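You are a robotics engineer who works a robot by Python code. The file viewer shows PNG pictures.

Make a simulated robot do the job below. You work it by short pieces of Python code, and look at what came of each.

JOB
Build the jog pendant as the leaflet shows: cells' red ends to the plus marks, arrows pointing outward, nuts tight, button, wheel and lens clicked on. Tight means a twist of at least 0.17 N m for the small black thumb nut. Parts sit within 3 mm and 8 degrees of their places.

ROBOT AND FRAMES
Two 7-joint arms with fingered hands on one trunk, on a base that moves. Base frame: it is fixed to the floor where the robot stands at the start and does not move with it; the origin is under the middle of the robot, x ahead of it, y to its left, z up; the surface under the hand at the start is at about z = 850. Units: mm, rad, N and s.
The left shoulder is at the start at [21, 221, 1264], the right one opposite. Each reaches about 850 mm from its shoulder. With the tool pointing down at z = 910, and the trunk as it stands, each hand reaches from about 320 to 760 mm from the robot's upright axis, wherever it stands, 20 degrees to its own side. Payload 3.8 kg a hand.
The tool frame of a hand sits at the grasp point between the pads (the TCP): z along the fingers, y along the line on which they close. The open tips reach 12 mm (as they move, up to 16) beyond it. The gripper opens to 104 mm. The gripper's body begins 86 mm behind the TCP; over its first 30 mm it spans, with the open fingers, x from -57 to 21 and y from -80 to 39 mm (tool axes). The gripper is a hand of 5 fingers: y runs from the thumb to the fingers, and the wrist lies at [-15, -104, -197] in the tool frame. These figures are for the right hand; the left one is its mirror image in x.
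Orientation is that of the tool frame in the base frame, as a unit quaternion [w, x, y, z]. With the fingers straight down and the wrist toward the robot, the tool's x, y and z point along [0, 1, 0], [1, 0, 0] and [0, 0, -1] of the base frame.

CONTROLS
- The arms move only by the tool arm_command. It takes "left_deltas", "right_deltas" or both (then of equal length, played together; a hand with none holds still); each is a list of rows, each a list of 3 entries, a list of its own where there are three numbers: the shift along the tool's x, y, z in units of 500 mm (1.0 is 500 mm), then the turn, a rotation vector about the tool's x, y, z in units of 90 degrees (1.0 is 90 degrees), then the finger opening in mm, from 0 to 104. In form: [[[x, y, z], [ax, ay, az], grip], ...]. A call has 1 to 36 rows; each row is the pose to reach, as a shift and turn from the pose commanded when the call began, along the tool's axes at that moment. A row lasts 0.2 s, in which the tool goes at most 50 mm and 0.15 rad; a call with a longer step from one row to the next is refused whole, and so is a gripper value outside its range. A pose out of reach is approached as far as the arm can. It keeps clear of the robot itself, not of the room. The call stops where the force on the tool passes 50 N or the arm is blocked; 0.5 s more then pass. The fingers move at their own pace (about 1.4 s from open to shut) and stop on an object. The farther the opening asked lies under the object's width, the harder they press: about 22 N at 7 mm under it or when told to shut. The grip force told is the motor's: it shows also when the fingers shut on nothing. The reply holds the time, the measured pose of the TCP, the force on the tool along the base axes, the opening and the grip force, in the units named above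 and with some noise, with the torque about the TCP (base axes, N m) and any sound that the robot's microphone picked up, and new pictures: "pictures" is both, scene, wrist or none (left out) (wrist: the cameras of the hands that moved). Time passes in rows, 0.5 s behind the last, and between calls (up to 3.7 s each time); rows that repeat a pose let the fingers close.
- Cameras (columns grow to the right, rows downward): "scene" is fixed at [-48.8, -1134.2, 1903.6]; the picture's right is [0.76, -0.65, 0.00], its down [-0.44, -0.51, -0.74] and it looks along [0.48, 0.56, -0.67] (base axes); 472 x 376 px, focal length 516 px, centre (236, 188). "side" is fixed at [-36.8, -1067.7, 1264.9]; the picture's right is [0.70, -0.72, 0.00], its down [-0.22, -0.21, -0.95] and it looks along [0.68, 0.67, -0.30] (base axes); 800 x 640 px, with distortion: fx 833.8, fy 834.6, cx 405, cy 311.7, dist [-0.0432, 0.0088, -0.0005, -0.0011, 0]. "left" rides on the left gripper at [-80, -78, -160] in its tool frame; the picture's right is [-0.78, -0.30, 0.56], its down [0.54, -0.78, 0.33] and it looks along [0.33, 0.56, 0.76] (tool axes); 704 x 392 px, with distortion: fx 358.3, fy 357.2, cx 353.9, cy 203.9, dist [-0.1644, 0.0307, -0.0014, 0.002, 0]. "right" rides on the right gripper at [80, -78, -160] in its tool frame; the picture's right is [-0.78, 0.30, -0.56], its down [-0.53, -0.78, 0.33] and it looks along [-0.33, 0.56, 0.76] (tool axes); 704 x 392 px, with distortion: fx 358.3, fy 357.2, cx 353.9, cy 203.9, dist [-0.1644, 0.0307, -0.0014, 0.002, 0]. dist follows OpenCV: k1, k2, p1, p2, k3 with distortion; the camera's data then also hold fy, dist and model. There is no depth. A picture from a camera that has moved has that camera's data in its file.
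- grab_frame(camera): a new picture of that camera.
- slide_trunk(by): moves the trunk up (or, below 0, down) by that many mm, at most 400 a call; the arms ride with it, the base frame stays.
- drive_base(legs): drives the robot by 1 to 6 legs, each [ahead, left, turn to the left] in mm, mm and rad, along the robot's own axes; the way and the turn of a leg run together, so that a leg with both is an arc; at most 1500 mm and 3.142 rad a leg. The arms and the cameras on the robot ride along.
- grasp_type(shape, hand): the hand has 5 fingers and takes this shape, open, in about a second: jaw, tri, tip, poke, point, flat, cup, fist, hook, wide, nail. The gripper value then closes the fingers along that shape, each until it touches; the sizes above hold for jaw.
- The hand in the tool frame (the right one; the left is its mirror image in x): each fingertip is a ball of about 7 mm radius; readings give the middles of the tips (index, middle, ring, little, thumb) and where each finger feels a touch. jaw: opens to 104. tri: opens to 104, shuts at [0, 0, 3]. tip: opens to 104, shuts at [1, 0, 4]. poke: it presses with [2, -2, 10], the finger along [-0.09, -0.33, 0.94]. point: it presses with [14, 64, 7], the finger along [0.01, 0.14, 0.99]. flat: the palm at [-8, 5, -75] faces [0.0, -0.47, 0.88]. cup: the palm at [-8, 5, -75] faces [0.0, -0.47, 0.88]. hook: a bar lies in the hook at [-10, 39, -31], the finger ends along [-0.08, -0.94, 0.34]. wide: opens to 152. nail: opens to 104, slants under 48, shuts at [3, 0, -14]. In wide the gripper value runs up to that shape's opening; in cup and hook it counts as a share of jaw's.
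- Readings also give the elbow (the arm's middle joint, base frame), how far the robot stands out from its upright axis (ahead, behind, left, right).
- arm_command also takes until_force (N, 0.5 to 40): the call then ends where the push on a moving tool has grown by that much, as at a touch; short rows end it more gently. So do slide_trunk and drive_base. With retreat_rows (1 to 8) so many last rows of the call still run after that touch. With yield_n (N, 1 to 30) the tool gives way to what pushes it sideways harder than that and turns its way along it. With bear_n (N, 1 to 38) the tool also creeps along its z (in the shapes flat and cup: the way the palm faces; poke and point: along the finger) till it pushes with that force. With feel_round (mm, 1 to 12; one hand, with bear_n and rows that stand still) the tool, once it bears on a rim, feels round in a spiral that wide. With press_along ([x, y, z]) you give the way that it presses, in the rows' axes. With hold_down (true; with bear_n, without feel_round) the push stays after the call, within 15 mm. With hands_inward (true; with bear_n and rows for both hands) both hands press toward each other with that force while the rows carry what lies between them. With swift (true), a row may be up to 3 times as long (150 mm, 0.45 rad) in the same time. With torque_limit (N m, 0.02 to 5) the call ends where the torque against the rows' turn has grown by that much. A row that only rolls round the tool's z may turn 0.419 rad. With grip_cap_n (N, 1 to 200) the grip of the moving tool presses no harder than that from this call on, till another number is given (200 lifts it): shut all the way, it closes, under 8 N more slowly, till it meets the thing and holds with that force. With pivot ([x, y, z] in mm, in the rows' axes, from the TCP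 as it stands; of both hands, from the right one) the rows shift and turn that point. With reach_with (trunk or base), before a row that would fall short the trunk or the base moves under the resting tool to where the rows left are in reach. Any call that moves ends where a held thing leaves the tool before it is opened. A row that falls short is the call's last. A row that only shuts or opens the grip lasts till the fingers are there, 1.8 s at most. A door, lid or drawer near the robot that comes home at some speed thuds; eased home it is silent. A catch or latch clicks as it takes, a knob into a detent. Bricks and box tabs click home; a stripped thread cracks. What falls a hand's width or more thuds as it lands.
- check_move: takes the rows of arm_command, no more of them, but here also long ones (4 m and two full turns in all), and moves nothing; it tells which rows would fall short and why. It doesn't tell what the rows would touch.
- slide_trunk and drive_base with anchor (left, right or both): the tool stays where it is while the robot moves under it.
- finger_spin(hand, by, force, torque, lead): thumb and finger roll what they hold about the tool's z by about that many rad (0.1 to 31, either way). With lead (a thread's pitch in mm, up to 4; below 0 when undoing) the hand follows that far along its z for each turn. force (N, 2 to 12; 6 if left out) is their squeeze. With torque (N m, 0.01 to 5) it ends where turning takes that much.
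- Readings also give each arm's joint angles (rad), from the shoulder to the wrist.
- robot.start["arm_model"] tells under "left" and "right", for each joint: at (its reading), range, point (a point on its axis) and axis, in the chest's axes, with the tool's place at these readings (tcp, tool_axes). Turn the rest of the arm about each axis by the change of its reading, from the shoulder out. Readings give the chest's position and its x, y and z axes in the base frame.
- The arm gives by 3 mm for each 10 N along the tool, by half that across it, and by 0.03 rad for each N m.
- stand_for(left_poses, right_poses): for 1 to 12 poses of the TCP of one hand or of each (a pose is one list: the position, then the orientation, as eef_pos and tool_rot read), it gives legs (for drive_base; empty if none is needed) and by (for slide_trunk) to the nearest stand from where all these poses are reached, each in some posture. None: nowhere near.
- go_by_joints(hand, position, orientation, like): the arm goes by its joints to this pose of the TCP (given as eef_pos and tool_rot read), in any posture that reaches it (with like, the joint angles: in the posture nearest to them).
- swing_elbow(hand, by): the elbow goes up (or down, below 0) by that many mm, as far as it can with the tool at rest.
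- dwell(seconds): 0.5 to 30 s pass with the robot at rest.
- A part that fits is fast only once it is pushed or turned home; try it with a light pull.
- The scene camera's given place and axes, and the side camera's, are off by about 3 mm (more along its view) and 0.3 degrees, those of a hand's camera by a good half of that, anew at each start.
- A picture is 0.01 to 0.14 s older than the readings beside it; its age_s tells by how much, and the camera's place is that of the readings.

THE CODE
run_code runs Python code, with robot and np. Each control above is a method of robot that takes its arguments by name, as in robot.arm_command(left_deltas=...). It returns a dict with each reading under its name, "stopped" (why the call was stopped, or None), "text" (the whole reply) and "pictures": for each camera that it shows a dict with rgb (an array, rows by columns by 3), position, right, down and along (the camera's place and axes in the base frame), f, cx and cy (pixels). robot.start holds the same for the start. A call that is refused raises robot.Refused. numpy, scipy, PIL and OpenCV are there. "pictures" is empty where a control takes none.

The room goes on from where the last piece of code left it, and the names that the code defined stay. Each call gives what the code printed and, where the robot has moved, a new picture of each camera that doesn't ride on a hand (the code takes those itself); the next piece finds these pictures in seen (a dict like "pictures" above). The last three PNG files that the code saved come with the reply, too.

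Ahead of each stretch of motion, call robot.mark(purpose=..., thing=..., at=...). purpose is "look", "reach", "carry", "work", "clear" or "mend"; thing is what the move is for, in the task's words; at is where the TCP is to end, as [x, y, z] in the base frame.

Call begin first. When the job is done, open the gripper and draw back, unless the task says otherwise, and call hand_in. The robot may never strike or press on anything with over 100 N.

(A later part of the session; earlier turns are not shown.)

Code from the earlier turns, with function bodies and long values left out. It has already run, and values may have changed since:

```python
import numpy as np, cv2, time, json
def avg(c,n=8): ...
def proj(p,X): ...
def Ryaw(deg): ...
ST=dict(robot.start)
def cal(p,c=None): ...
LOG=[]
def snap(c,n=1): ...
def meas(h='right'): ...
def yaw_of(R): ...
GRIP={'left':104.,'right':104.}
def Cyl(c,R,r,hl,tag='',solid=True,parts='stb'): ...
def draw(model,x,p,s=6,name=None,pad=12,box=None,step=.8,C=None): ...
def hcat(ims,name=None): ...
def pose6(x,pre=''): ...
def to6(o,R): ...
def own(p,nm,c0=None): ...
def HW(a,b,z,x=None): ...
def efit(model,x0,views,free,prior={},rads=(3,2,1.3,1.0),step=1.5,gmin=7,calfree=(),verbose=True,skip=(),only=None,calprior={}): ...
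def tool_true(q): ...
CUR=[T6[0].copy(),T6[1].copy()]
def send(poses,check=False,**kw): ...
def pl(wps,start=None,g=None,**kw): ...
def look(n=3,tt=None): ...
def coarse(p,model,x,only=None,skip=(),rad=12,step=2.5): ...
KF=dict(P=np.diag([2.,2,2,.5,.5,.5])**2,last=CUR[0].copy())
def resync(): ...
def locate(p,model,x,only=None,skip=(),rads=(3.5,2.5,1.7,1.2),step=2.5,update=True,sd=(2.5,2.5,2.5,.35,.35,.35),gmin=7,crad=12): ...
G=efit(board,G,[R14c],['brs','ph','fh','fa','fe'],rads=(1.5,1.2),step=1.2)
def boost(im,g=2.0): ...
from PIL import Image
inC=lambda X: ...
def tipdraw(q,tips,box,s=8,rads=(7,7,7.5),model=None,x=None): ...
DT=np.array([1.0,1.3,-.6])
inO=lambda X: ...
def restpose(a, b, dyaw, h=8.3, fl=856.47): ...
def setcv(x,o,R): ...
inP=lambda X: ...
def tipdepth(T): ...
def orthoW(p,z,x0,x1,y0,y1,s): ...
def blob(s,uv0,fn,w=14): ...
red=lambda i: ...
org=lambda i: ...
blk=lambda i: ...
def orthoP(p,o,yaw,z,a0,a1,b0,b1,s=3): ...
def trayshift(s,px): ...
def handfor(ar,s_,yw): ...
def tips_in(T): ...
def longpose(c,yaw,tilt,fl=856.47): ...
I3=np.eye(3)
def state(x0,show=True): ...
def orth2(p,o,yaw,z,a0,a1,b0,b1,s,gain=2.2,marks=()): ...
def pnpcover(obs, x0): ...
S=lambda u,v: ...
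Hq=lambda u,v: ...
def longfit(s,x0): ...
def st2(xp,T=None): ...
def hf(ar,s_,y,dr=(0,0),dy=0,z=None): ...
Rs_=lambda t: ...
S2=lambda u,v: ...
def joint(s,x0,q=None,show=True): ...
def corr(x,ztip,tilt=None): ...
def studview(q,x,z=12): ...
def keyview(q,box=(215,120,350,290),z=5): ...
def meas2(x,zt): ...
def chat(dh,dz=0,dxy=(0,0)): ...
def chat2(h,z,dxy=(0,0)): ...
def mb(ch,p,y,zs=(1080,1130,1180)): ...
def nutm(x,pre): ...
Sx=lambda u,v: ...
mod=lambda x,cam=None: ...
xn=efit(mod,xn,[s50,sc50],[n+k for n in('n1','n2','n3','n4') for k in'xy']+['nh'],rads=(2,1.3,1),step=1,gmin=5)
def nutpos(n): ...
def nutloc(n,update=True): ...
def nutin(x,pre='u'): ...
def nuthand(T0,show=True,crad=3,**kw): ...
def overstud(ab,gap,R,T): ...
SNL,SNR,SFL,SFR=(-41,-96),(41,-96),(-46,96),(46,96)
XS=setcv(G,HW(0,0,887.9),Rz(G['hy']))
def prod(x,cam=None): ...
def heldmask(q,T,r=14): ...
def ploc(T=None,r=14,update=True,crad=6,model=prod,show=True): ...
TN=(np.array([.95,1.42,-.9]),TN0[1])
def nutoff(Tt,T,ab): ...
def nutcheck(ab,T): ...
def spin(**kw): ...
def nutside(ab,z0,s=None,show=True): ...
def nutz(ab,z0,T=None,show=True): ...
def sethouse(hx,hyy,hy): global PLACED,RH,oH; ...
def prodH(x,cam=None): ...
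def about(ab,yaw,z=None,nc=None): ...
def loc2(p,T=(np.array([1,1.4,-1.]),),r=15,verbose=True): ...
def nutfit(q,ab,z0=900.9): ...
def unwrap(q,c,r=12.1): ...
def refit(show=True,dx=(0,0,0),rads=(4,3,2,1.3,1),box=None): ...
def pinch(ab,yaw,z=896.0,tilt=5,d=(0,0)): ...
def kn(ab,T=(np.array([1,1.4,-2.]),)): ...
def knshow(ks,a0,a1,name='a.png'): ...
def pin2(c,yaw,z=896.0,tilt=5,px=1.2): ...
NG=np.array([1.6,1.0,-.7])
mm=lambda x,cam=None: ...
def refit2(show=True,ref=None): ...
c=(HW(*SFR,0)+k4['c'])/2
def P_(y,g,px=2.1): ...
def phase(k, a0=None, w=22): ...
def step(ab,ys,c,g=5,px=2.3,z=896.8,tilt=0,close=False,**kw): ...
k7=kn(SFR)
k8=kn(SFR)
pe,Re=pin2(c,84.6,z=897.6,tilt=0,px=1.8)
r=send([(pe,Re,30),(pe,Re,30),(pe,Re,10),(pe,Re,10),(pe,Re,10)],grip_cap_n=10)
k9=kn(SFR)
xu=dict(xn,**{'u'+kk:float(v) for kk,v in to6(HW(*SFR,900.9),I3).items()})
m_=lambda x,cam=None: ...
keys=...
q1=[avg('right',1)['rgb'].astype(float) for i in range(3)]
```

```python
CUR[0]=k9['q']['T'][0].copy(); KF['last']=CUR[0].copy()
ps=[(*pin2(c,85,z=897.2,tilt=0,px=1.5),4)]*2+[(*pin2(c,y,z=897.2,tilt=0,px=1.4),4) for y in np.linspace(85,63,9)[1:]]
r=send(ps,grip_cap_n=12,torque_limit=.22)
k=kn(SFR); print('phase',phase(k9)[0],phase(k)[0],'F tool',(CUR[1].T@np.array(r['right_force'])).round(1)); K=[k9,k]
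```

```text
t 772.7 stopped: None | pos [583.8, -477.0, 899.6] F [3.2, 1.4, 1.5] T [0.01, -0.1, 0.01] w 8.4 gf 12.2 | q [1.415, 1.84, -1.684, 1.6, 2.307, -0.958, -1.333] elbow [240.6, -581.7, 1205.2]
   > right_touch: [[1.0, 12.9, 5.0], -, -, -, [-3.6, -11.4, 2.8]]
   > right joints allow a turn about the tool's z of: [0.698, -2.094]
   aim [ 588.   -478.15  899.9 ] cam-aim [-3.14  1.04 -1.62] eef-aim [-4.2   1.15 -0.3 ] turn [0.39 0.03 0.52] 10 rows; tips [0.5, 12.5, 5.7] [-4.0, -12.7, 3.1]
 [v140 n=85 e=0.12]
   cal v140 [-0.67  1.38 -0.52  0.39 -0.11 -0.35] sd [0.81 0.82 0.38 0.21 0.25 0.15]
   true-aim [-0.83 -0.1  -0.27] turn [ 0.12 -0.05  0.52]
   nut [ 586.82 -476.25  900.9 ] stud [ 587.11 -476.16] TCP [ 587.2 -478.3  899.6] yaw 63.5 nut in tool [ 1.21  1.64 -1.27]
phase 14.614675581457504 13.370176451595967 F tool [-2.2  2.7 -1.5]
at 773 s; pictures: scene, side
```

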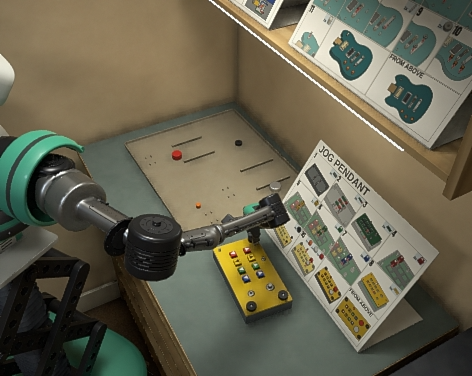

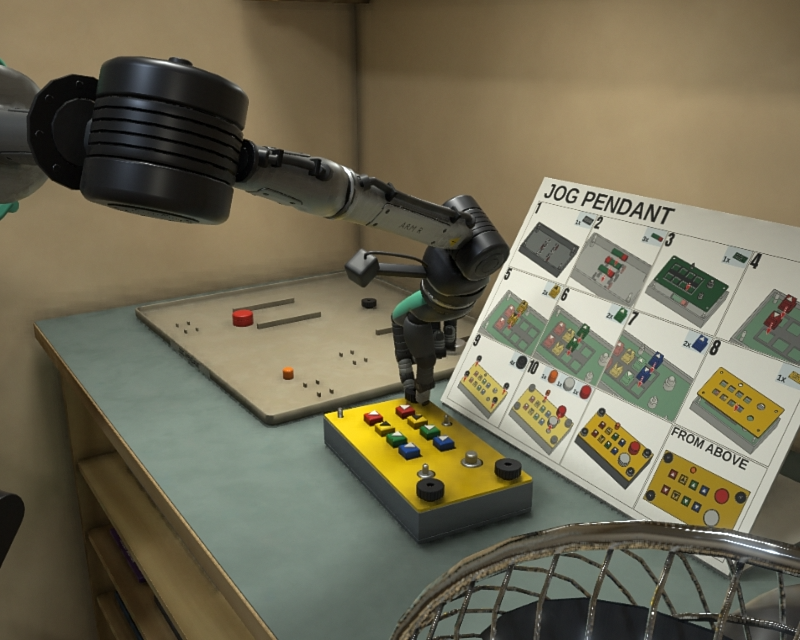

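```python
CUR[0]=k['q']['T'][0]-np.array(r['right_force'])*.3; KF['last']=CUR[0].copy()
R=Ryaw(10); hv=nutpos('n4')-R@NG+[0,0,24]
robot.mark(purpose='reach',thing='thumb nut',at=(hv-[0,0,24]).round(1).tolist())
ps=[(CUR[0],CUR[1],27)]+pl([(CUR[0]+[0,0,30],CUR[1],34),([630,-385,945],48,38),([740,-240,940],24,38),(hv+[-14,-14,22],Ryaw(11),38),(hv,R,38)],g=27,v=42,rnd=12)
r=send(ps,check=True); resync()
q,mod1=nutloc('n4'); Image.fromarray(draw(mod1,xn,q,4,box=(230,170,450,370))).save('a.png')
s=refit2(show=False)
```

```text
t 776.8 stopped: None | pos [854.5, -111.4, 893.7] F [-0.3, 0.4, 0.1] T [0.0, -0.01, 0.0] w 39.4 gf 0.0 | q [1.422, 0.508, -1.435, 0.778, 1.075, -0.869, 0.583] elbow [474.2, -310.5, 1139.5]
   > right joints allow a turn about the tool's z of: [0.698, -0.524]
   aim [ 858.58 -113.45  893.1 ] cam-aim [-3.9   2.36  1.68] eef-aim [-4.08  2.05  0.6 ] turn [0.09 0.13 0.49] 15 rows; tips [0.7, 26.2, 3.8] [0.7, -26.2, 2.7]
 [v141 n=87 e=0.24]
   cal v141 [ 0.13  1.79 -0.48 -0.02  0.02 -0.01] sd [0.57 0.59 0.96 0.15 0.15 0.15]
   true-aim [-1.47 -1.25 -0.14] turn [-0.02  0.01 -0.01]
hx=512.88(0.10) hyy=-552.34(0.10) hy=-18.67(0.05) [side n=352 e=0.21]
   shift 0.06 0.06 -0.01
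at 777 s; pictures: scene, side, a.png
```

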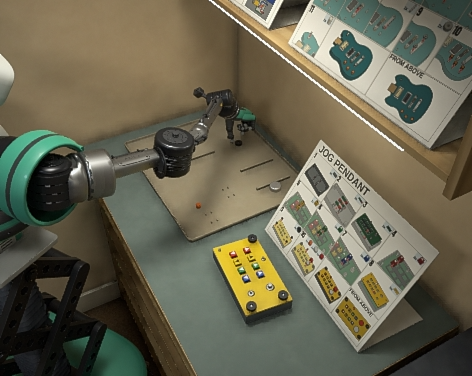

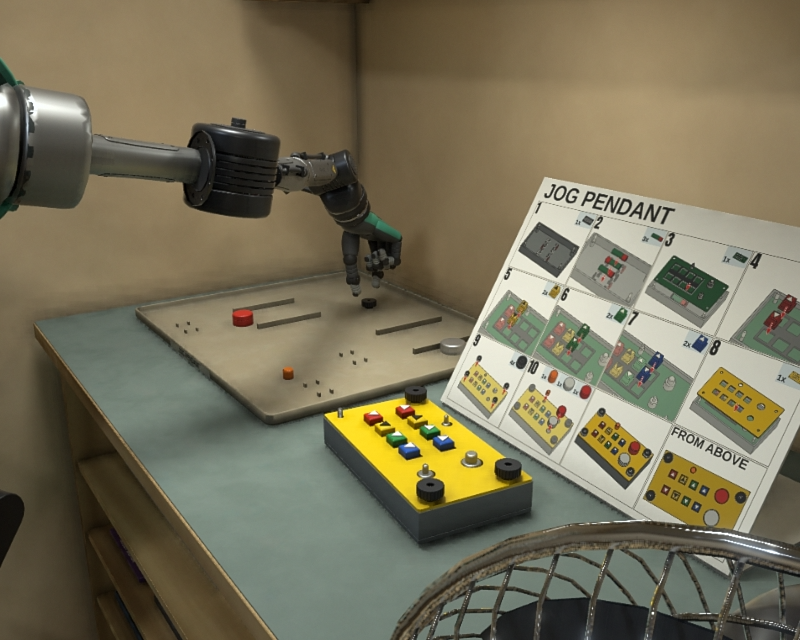

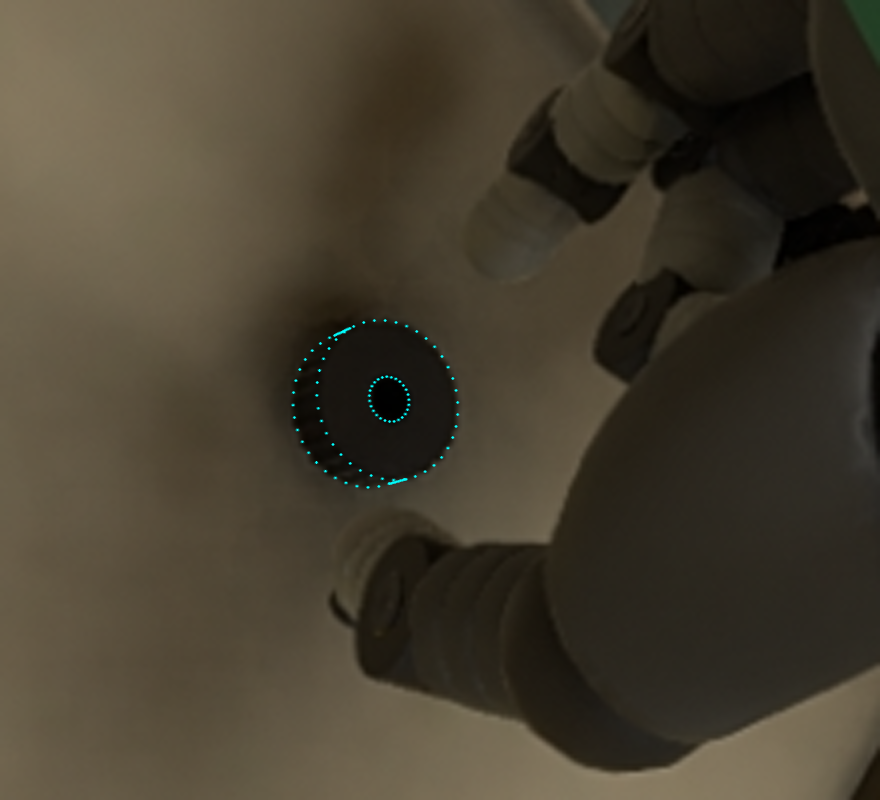

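```python
NG=np.array([2.4,1.2,-.7]); gp=nutpos('n4')-R@NG
ps=pl([(gp+[0,0,12],R,38),(gp,R,34)],v=9,rnd=4)+[(gp,R,34)]+[(gp,R,10)]*2
r=send(ps,grip_cap_n=7,check=True)
TN4=nuthand(TN)
```

```text
t 779.1 stopped: None | pos [858.0, -112.7, 870.1] F [0.1, 0.2, 1.5] T [-0.02, 0.01, 0.0] w 18.3 gf 7.3 | q [1.388, 0.454, -1.424, 0.674, 1.084, -0.813, 0.538] elbow [470.7, -294.3, 1131.2]
   > right_mean force: [-0.06, 0.1, -0.04]
   > right_touch: [[0.2, 12.3, 4.6], -, -, -, [1.0, -11.2, 3.3]]
   > right joints allow a turn about the tool's z of: [0.524, -0.349]
   aim [ 858.52 -114.27  869.1 ] cam-aim [1.52 1.43 0.43] eef-aim [-0.52  1.57  1.  ] turn [0.12 0.08 0.41] 7 rows; tips [-0.5, 17.0, 3.6] [-0.3, -18.2, 3.3]
ux=858.30(0.35) uy=-111.06(0.25) uz=869.76(0.61) urx=1.12(1.13) ury=1.14(1.44) [cur n=61 e=0.20]
   nut in tool [ 3.2   0.33 -0.66] axis [-0.02  0.02 -1.  ] tilt 1.6
at 779 s; pictures: scene, side, a.png
```

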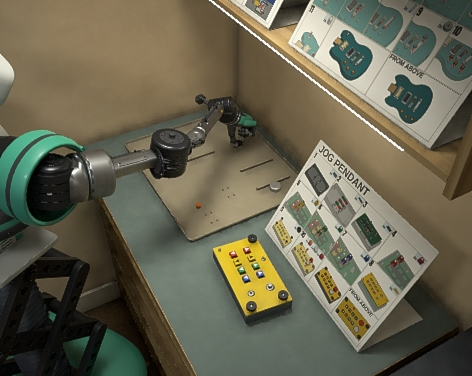

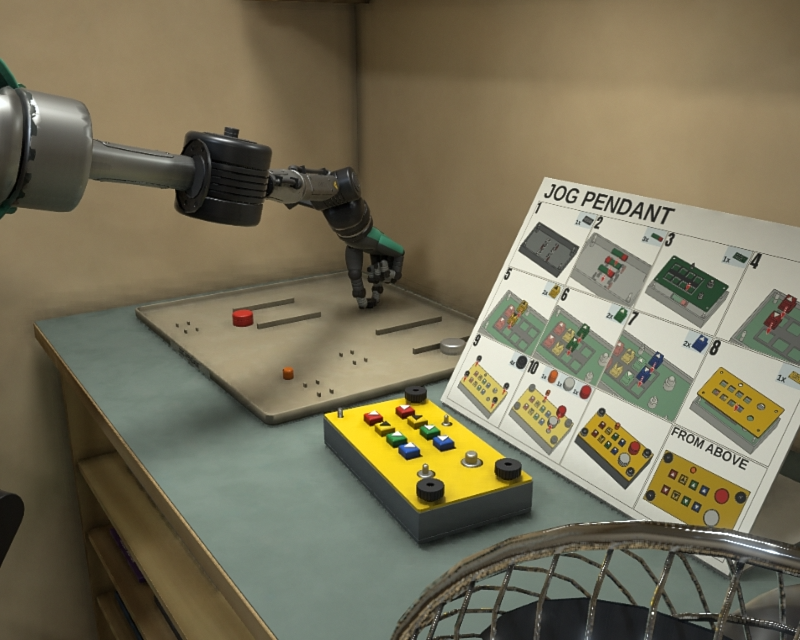

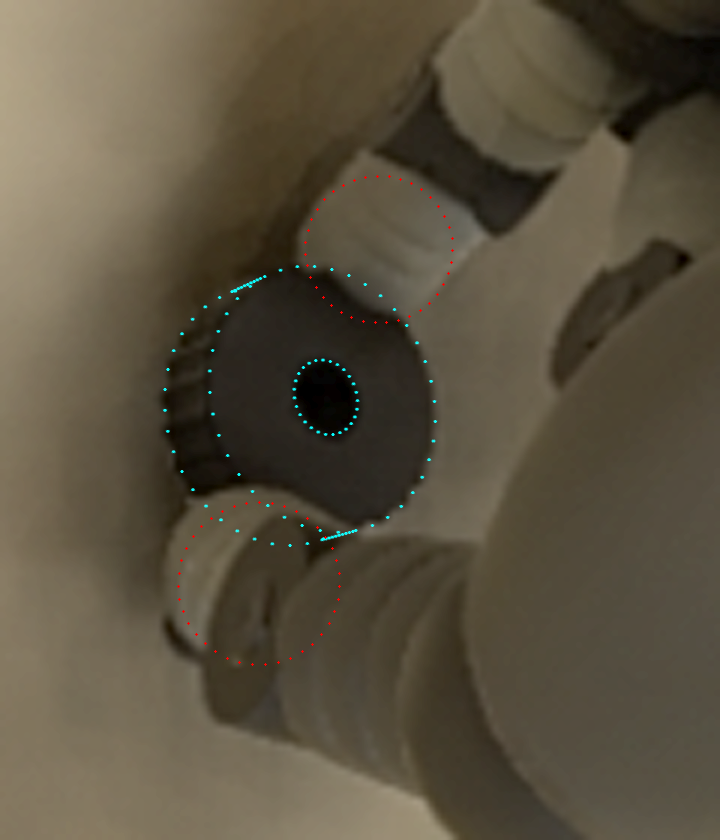

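```python
TN4=(TN4[0],TN[1]); R=Ryaw(58); hv=overstud(SFL,8,R,TN4); print(hv)
robot.mark(purpose='carry',thing='thumb nut',at=overstud(SFL,-5.8,R,TN4).round(1).tolist())
ps=pl([(CUR[0]+[-8,-4,42],10,10),([735,-235,942],24,10),([600,-355,942],44,10),(hv+[12,10,18],Ryaw(56),10),(hv,R,10)],v=40,w=.12,rnd=12)
r=send(ps,check=True,grip_cap_n=5); resync()
TN4,d=nutcheck(SFL,TN4)
```

```text
[ 502.57 -448.64  918.14]
t 782.6 stopped: None | pos [501.6, -446.3, 917.2] F [-1.1, 0.3, 0.0] T [0.02, -0.01, 0.0] w 17.3 gf 5.1 | q [1.466, 2.155, -1.719, 2.023, 2.138, -0.857, -1.11] elbow [147.6, -582.3, 1220.8]
   > right_touch: [[-0.9, 12.8, 3.9], -, -, -, [0.0, -12.6, 2.8]]
   > right joints allow a turn about the tool's z of: [0.524, -2.618]
   aim [ 502.57 -448.64  918.14] cam-aim [-0.27  2.01 -1.96] eef-aim [-0.97  2.34 -0.94] turn [ 0.06 -0.14  0.21] 15 rows; tips [-0.5, 17.0, 3.6] [0.0, -16.6, 2.7]
   nut in tool [ 2.73  0.58 -0.55] axis [-0.01  0.03 -1.  ] tilt 1.8
 [v142 n=33 e=0.08]
   cal v142 [ 1.78  0.45  0.23  0.07  0.08 -0.32] sd [1.07 1.17 2.46 0.28 0.26 0.22]
   true-aim [ 2.   -0.5   0.97] turn [-0.12 -0.18  0.25]
   nut bottom - stud tip [2.24 0.13 8.19]
at 783 s; pictures: scene, side, a.png
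```

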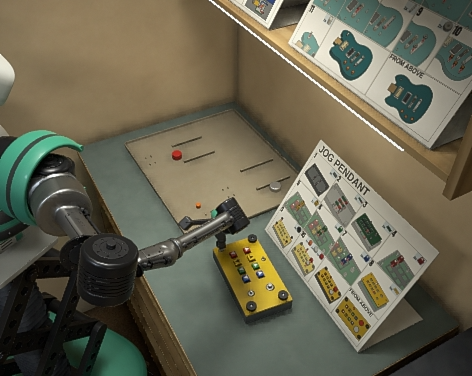

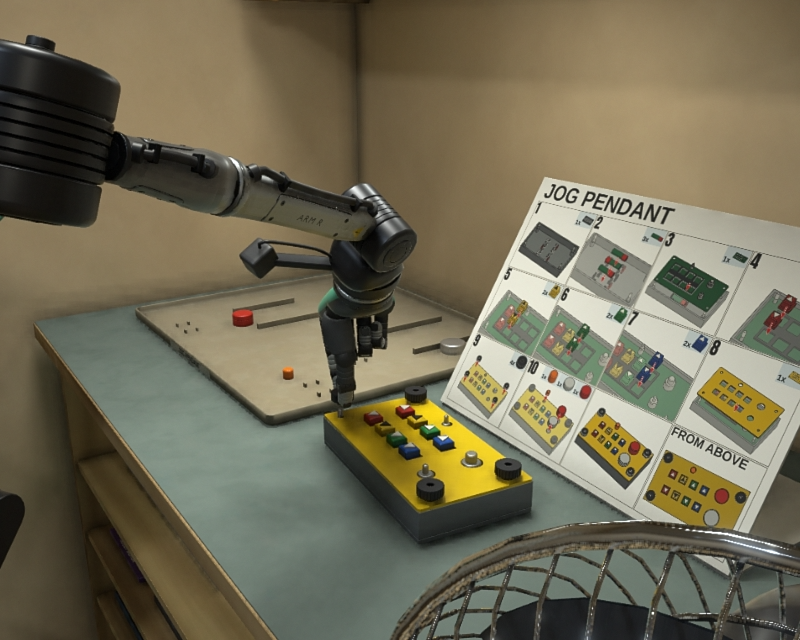

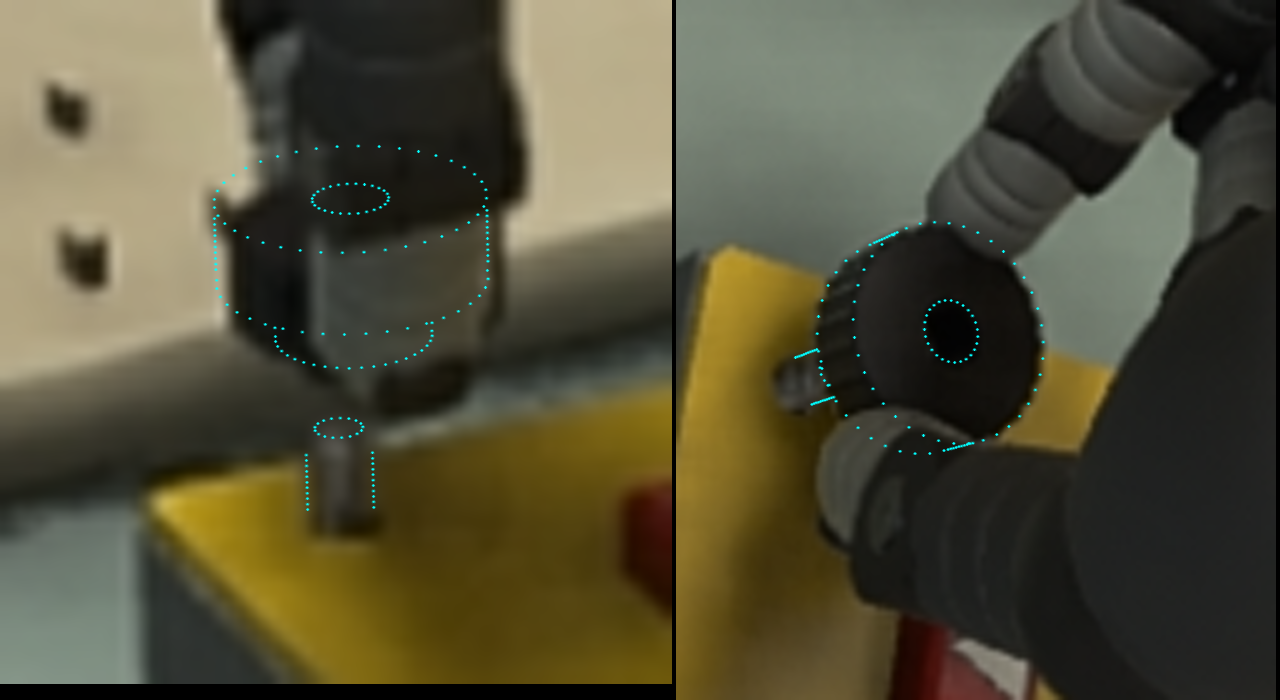

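```python
def plocz(T,zt,ab=None,r=14):
    q=look(5); q['mask']=q['mask']|(heldmask(q,T,r)>0)
    q=locate(q,prod,XS,update=False,crad=6,step=1)
    P_,R_=q['T'][:2]; ray_=(P_+R_@np.array([0,0,12.]))-q['position']; ray_/=-ray_[2]
    P2=P_+ray_*(P_[2]-zt); print('   located',P_.round(2),'-> at z',P2.round(2)); return P2,R_
def sideover(P_,R_,T,ab,name='a.png'):
    s=snap('side',8); o_=P_+R_@T[0]; xu=dict(xn,**{'u'+k:float(v) for k,v in to6(o_,I3).items()})
    mm=lambda x,cam=None:nutin(x)+[Cyl(o_-[0,0,10.6],I3,7,2.7,'hub')]+[p for p in prod(XS) if p['tag'] in('stud','stip')]
    u=proj(s,HW(*ab,897.5)).round().astype(int); return boost(draw(mm,xu,s,14,box=(u[0]-22,u[1]-32,u[0]+24,u[1]+16)),1.6)
ims=[]
for zt in(918.0,916.5):
    P2,R2=plocz(TN4,zt); nutoff((P2,R2),TN4,SFL); ims.append(sideover(P2,R2,TN4,SFL))
hcat(ims,'a.png'); print(CUR[0])
```

```text
[v143 n=48 e=0.08]
   cal v143 [-0.08  0.12 -0.03  0.03 -0.   -0.22] sd [1.09 1.17 2.46 0.28 0.27 0.23]
   true-aim [ 0.04 -0.03  0.03] turn [-0.1  -0.07  0.19]
   located [ 504.29 -448.47  918.48] -> at z [ 504.59 -448.4   918.  ]
   nut bottom - stud tip [2.56 0.17 7.74]
 [v144 n=48 e=0.07]
   cal v144 [-0.1   0.1  -0.03  0.03  0.   -0.23] sd [1.08 1.17 2.46 0.28 0.26 0.23]
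   true-aim [ 0.04 -0.02  0.03] turn [-0.11 -0.07  0.19]
   located [ 504.28 -448.46  918.48] -> at z [ 505.54 -448.19  916.5 ]
   nut bottom - stud tip [3.51 0.38 6.24]
[ 504.24 -448.44  918.45]
at 783 s; pictures: a.png
```

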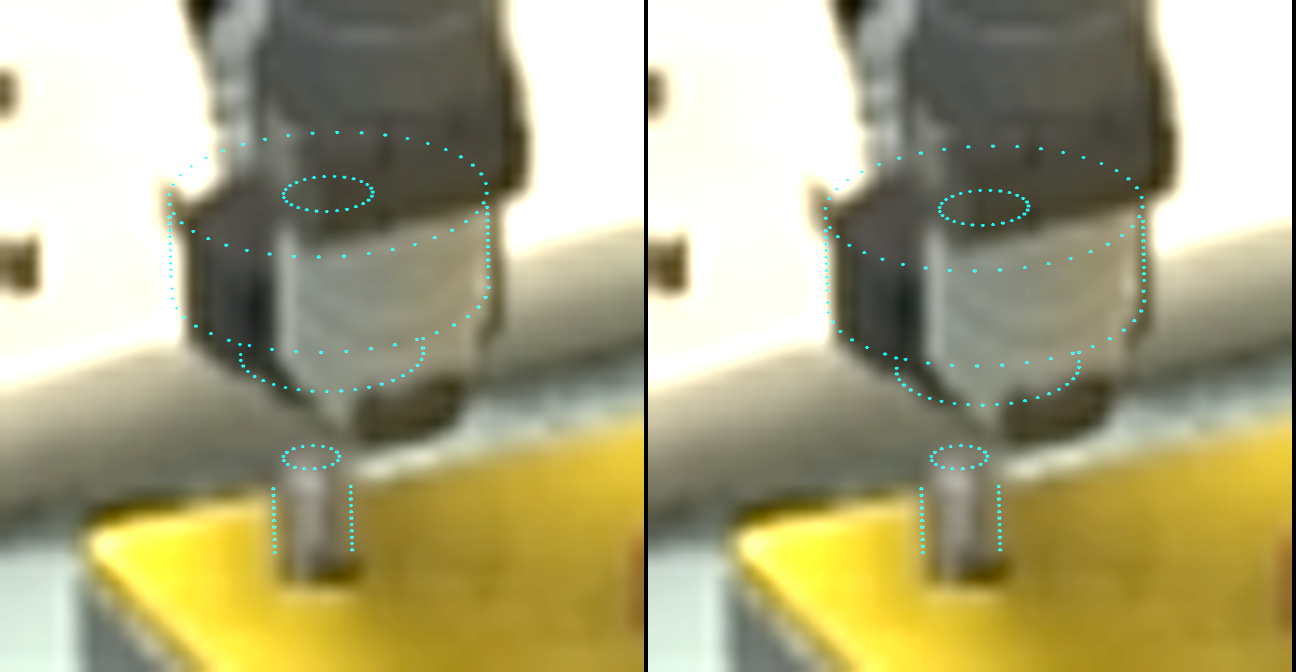

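```python
CUR[0]=np.array([505.4,-448.25,916.7]); KF['last']=CUR[0].copy()
ps=[(overstud(SFL,g,R,TN4),R,10) for g in (5.5,4.5,3.2,1.8,.5,-1,-2.5,-4,-5.2,-6.2)]
r=send(ps,until_force=2.5)
T1=nuthand(TN4,show=False); TN4=(T1[0],TN[1])
P2,R2=plocz(TN4,CUR[0][2]); nutoff((P2,R2),TN4,SFL); Image.fromarray(sideover(P2,R2,TN4,SFL)).save('a.png')
```

```text
t 785.2 stopped: stopped in row 10 (right hand): the force on the tool changed by as much as was asked; the commanded pose now lies on the row's line, as far along as the tool got | pos [498.5, -448.0, 907.0] F [-1.3, 0.1, 1.1] T [-0.02, 0.0, -0.03] w 17.6 gf 4.9 | q [1.464, 2.152, -1.752, 2.018, 2.138, -0.829, -1.133] elbow [148.7, -579.4, 1219.1]
   > right_touch: [[-1.4, 12.9, 4.0], -, -, -, [0.9, -11.9, 3.5]]
   > right joints allow a turn about the tool's z of: [0.524, -2.618]
   > stopped in row 10 (right hand): the force on the tool changed by as much as was asked; the commanded pose now lies on the row's line, as far along as the tool got
   aim [ 502.04 -448.6   904.05] cam-aim [-1.86  0.55  2.43] eef-aim [-3.54  0.6   2.95] turn [-0.03 -0.15  0.13] 10 rows; tips [-0.5, 17.0, 3.6] [-0.5, -18.1, 3.0]
ux=496.78(0.37) uy=-445.90(0.16) uz=907.24(0.57) urx=0.93(0.94) ury=1.31(1.18) [cur n=64 e=0.20]
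   nut in tool [ 3.3   0.45 -0.49] axis [-0.02  0.02 -1.  ] tilt 1.6
 [v145 n=47 e=0.07]
   cal v145 [ 0.83  0.94 -0.   -0.03  0.15 -0.18] sd [0.98 1.16 2.47 0.29 0.26 0.21]
   true-aim [ 1.22 -1.24  0.47] turn [-0.13 -0.19  0.07]
   located [ 500.56 -449.26  907.21] -> at z [ 500.86 -449.2   906.74]
   nut bottom - stud tip [-1.7  -0.43 -3.58]
at 785 s; pictures: scene, side, a.png
```

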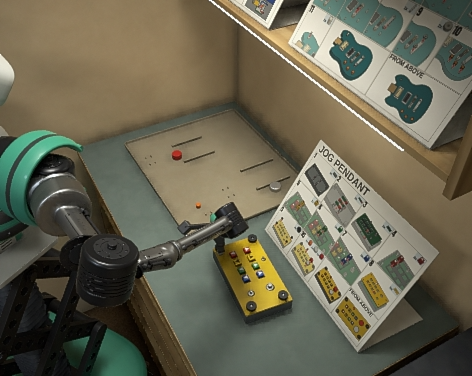

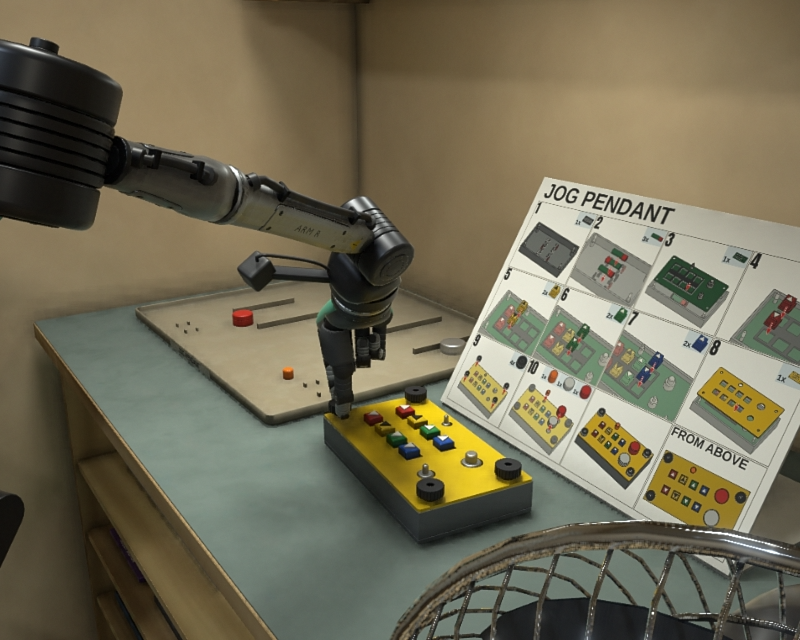

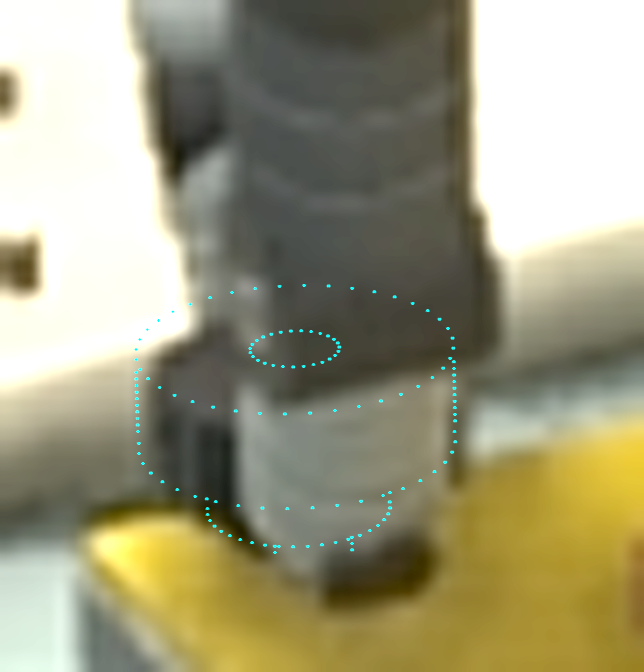

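```python
CUR[0]=np.array([501.6,-449.0,905.4]); CUR[1]=R; KF['last']=CUR[0].copy()
c=HW(*SFL,0); pe,Re=pin2(c,58,z=901.4,tilt=0,px=1.8); print(CUR[0],pe)
robot.mark(purpose='work',thing='thumb nut',at=(pe-[0,0,4]).round(1).tolist())
r=send([(CUR[0],R,26),(pe,Re,26)],grip_cap_n=12)
T1=nuthand((np.array([1.8,1.3,-1.]),TN[1]),show=True)
P2,R2=plocz(T1,CUR[0][2]); nutoff((P2,R2),T1,SFL); Image.fromarray(sideover(P2,R2,T1,SFL)).save('b.png')
```

```text
[ 501.6 -449.   905.4] [ 500.87 -448.72  904.1 ]
t 786.9 stopped: None | pos [498.1, -446.9, 905.0] F [-0.8, 0.7, 0.6] T [0.01, 0.0, 0.0] w 23.9 gf 0.0 | q [1.464, 2.15, -1.754, 2.016, 2.138, -0.829, -1.133] elbow [148.7, -579.4, 1219.1]
   > right joints allow a turn about the tool's z of: [0.524, -2.618]
   aim [ 500.87 -448.72  904.1 ] cam-aim [-0.78  1.05  1.31] eef-aim [-2.77  1.82  0.9 ] turn [-0.03 -0.11  0.06] 2 rows; tips [-0.2, 21.4, 5.2] [-0.5, -20.5, 3.4]
ux=498.02(0.34) uy=-446.36(0.12) uz=905.08(0.53) urx=1.61(0.87) ury=1.15(0.99) [cur n=81 e=0.23]
   nut in tool [ 3.67  0.49 -0.98] axis [-0.03  0.02 -1.  ] tilt 2.0
 [v146 n=48 e=0.08]
   cal v146 [ 0.71  0.2   0.06 -0.01  0.14 -0.14] sd [0.94 1.14 2.47 0.29 0.25 0.21]
   true-aim [ 1.08 -0.4   0.58] turn [-0.08 -0.17  0.06]
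   located [ 501.95 -449.12  904.68] -> at z [ 502.32 -449.05  904.1 ]
   nut bottom - stud tip [-0.53 -0.04 -5.73]
at 787 s; pictures: scene, side, a.png, b.png
```

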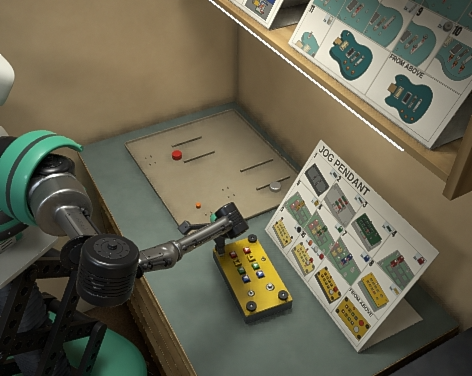

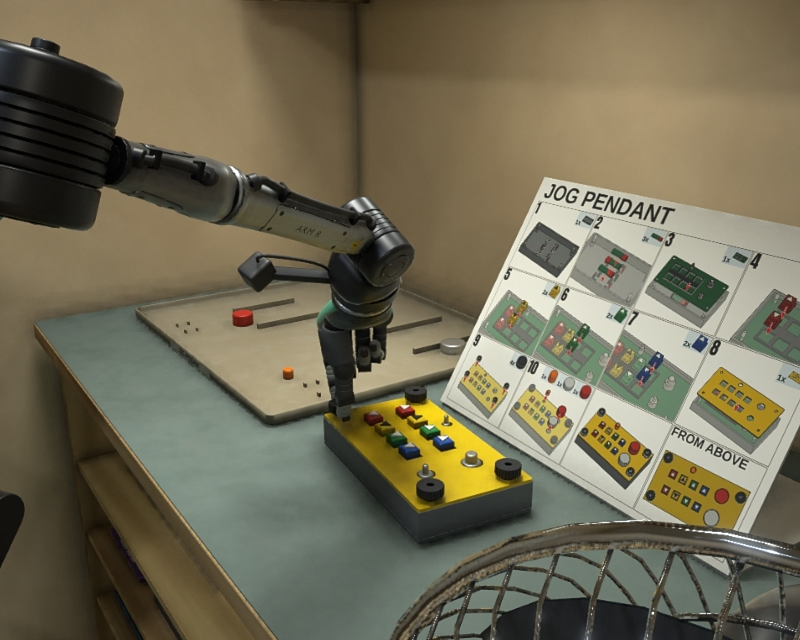

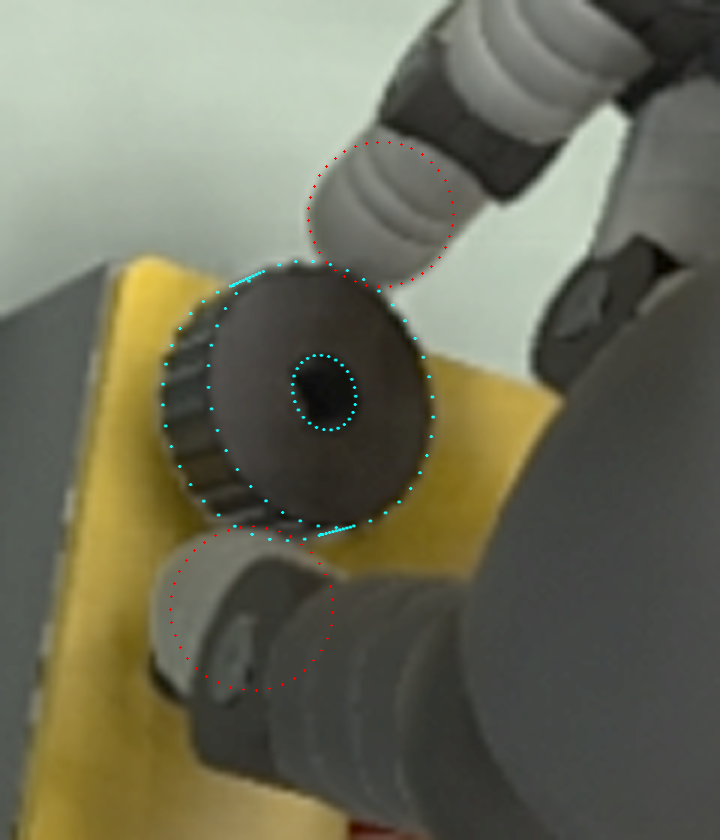

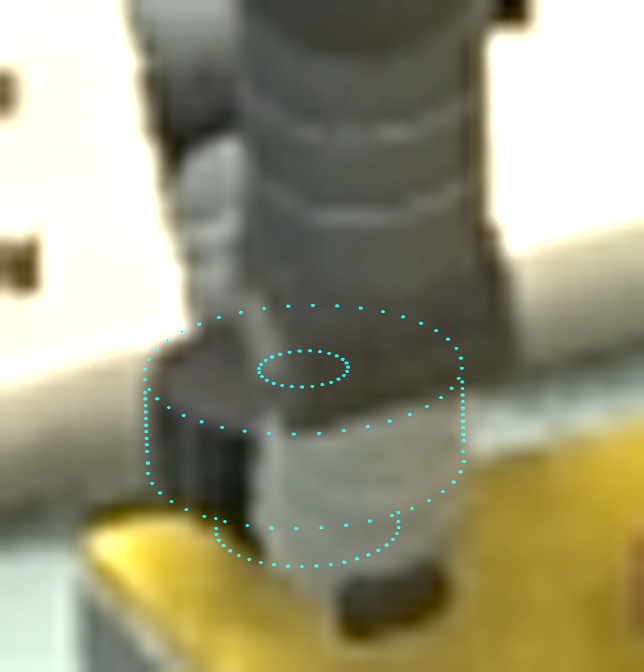

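```python
r=send([(CUR[0]+R@np.array([1.8,-.6,0]),R,26)])
T1=nuthand((np.array([1.8,1.3,-1.]),TN[1]),show=False)
r=spin(by=20.5,force=6,lead=1.25)
GRIP['right']=r['right_grip_width']; CUR[0]=np.r_[c[:2],904.1-r['fingers rolled']/6.283*1.25]-R@np.r_[T1[0][:2],0]
s=refit2(show=False)
T1=nuthand((np.array([1.8,1.3,-1.]),TN[1]),show=True)
P2,R2=plocz(T1,CUR[0][2]); nutoff((P2,R2),T1,SFL)
```

```text
t 787.4 stopped: None | pos [497.1, -446.7, 905.4] F [0.5, 0.8, -0.2] T [0.02, 0.03, -0.01] w 23.9 gf 0.1 | q [1.464, 2.157, -1.756, 2.025, 2.136, -0.826, -1.134] elbow [148.7, -580.5, 1221.0]
   > right joints allow a turn about the tool's z of: [0.524, -2.618]
   aim [ 499.03 -448.28  904.1 ] cam-aim [-1.5   0.24 -0.61] eef-aim [-1.93  1.58  1.3 ] turn [-0.05 -0.16  0.05] 1 rows; tips [-0.2, 21.4, 5.2] [-0.5, -20.5, 3.4]
ux=498.25(0.35) uy=-446.47(0.13) uz=905.14(0.54) urx=0.06(1.00) ury=0.26(1.12) [cur n=81 e=0.27]
   nut in tool [ 1.62  1.13 -1.04] axis [-0.  0. -1.] tilt 0.3
t 859.1 stopped: None | pos [492.9, -445.3, 901.0] F [0.7, 0.3, -0.1] T [-0.02, 0.0, 0.01] w 26.7 gf 0.1 | q [1.333, 2.03, -1.663, 1.894, 2.3, -1.018, -1.531] elbow [189.9, -580.7, 1230.7]
   > right_mean force: [-0.95, 0.81, -0.37]
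   > fingers rolled: 20.49
   > strokes: 28
   moved [-4.2  1.4 -4.4] [0.4, 20.9, 4.3] [-0.7, -22.1, 3.2]
   turn [-0.14 -0.04 21.95]
hx=516.30(0.11) hyy=-553.79(0.10) hy=-20.95(0.07) [side n=264 e=0.23]
   shift 3.42 -1.45 -2.28
ux=500.20(0.49) uy=-446.67(0.19) uz=901.00(0.67) urx=-0.22(1.62) ury=-0.47(1.49) [cur n=31 e=0.24]
   nut in tool [ 1.48  1.21 -0.97] axis [ 0.   -0.01 -1.  ] tilt 0.5
 [v147 n=4 e=0.08]
   cal v147 [-0.11 -1.01  0.1   0.08 -0.    0.01] sd [1.12 1.23 2.48 0.31 0.32 0.34]
   true-aim [-0.06  1.25  0.24] turn [ 0.07 -0.01  0.04]
   located [ 500.75 -447.23  900.27] -> at z [ 500.91 -447.2   900.02]
   nut bottom - stud tip [-7.37  2.32 -9.8 ]
at 859 s; pictures: scene, side, a.png
```

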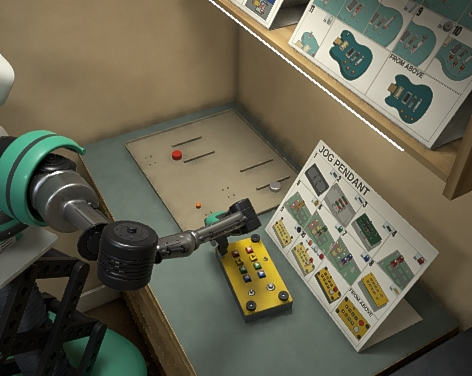

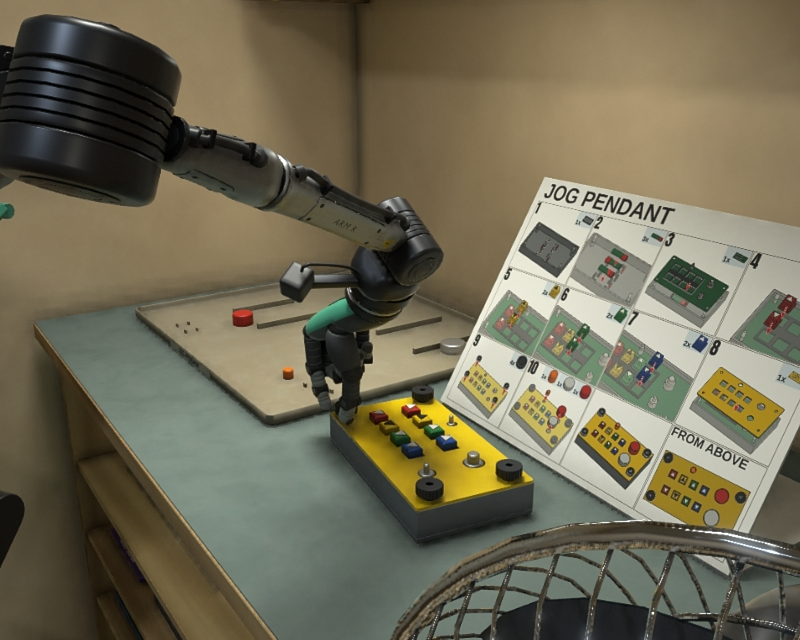

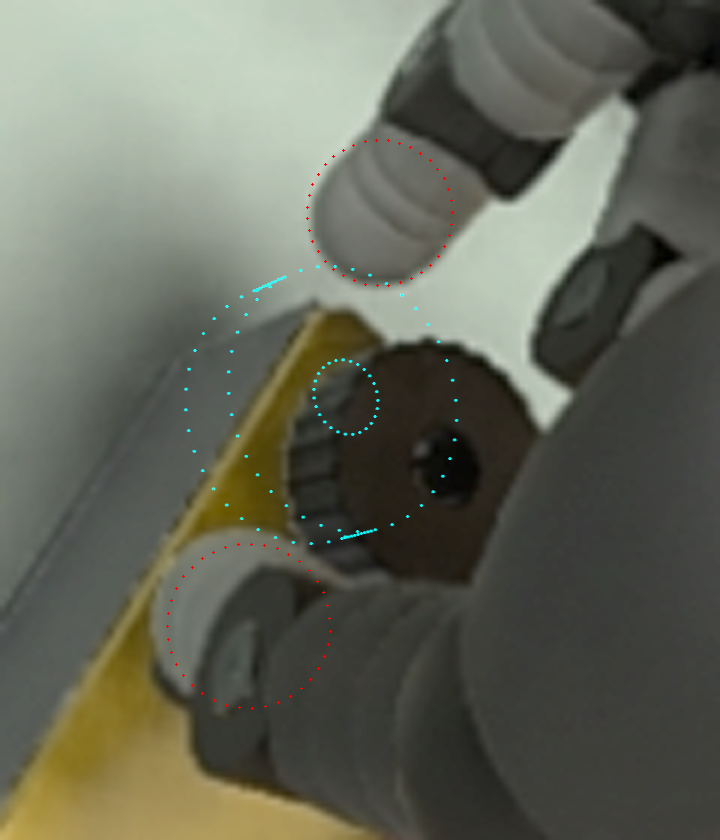

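```python
p_,R_=meas(); CUR[0]=(p_+np.array(ST['right_eef_pos']))/2+[2.3,-1.3,0]; CUR[1]=R_; KF['last']=CUR[0].copy()
def nutsee(ab,z0=900.9,show=True,zsd=.5):
    # the nut in the hand's picture gives the hand's place over the stud; the height stays as tracked
    p=look(6); q=cal(p); T_=tool_true(q); x=dict(xn,**{'u'+k:float(v) for k,v in to6(HW(*ab,z0),I3).items()}); m_=lambda x,cam=None:nutin(x)
    c=coarse(own(p,'tmpc',np.zeros(6)),m_,x,None,(),8,1); Rc=np.array([q['right'],q['down'],q['along']]).T; d=Rc@c
    o=HW(*ab,z0)-d; ray_=o-q['position']; o=q['position']+ray_*(z0-q['position'][2])/ray_[2]; x.update(ux=o[0],uy=o[1])
    x=efit(m_,x,[q],['ux','uy','uz'],rads=(2.5,2,1.3,1),step=1,gmin=4,prior={'uz':zsd},verbose=False); o=pose6(x,'u')[0]
    t=T_[1].T@(o-T_[0]); q['T']=T_; an,zz,im,a0=unwrap(q,o); k=dict(q=q,c=o,an=an,zz=zz,im=im,a0=a0,t=t,P=T_[0]+HW(*ab,z0)-o,x=x)
    k['ph']=(phase(k)[0]-G['hy']+yaw_of(meas()[1])-yaw_of(T_[1]))%15
    print('   nut in tool',t.round(2),'TCP',k['P'].round(1),'phase in housing %.1f'%k['ph'])
    if show: Image.fromarray(tipdraw(p,np.array(ST['right_fingertips'])[[0,4]]+DT+[1,0,-.2],(290,190,420,340),6,model=m_,x=x)).save('a.png')
    return k
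k=nutsee(SFL); print(CUR[0],yaw_of(CUR[1]))
u=proj(s,HW(*SFL,897)).round().astype(int); xu=dict(xn,**{'u'+kk:float(v) for kk,v in to6(HW(*SFL,900.9),I3).items()})
Image.fromarray(boost(draw(lambda x,cam=None:nutin(x),xu,s,14,box=(u[0]-30,u[1]-32,u[0]+30,u[1]+20)),1.6)).save('b.png')
```

```text
nut in tool [-11.07   0.82   0.22] TCP [ 496.6 -446.6  901.1] phase in housing 4.8
[ 495.28 -446.95  901.18] 79.94784400638645
at 859 s; pictures: a.png, b.png
```

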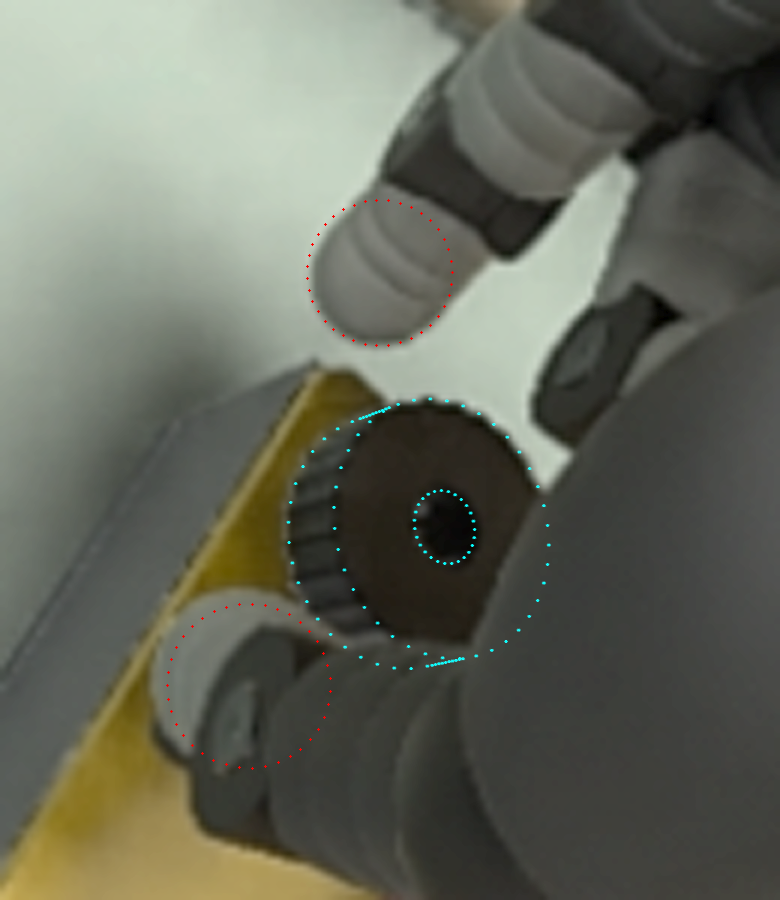

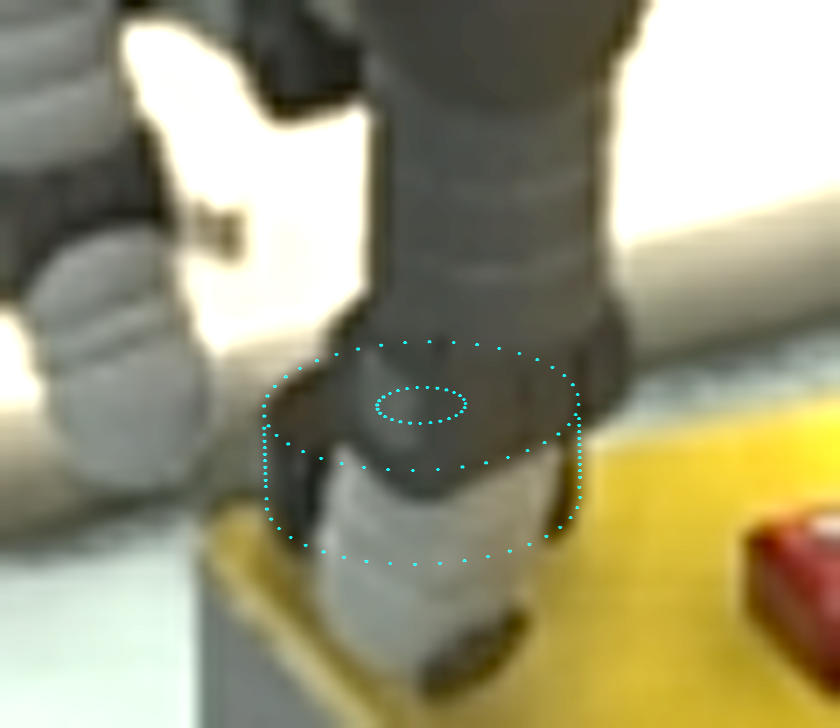

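```python
CUR[0]=k['P'].copy(); KF['last']=CUR[0].copy(); c=HW(*SFL,0)
pe,Re=pin2(c,80,z=897.2,tilt=0,px=1.6)
robot.mark(purpose='reach',thing='thumb nut',at=pe.round(1).tolist())
r=send(pl([((CUR[0]+pe)/2+[0,0,.7],Re,31),(pe,Re,27)],v=5,rnd=2))
k=nutsee(SFL)
```

```text
t 860.2 stopped: None | pos [505.3, -446.0, 899.4] F [-0.1, -0.1, -0.8] T [-0.01, 0.01, 0.0] w 25.8 gf 0.0 | q [1.337, 1.99, -1.658, 1.847, 2.306, -1.028, -1.531] elbow [201.3, -583.7, 1224.2]
   > right joints allow a turn about the tool's z of: [0.873, -2.269]
   aim [ 509.02 -449.25  899.9 ] cam-aim [-2.88  0.87  0.55] eef-aim [-3.72  3.25 -0.5 ] turn [-0.1  -0.03 -0.02] 4 rows; tips [-0.1, 20.0, 4.6] [-0.6, -20.7, 2.6]
   nut in tool [ 1.69  0.44 -1.28] TCP [ 509.3 -448.4  899.6] phase in housing 5.0
at 860 s; pictures: scene, side, a.png
```

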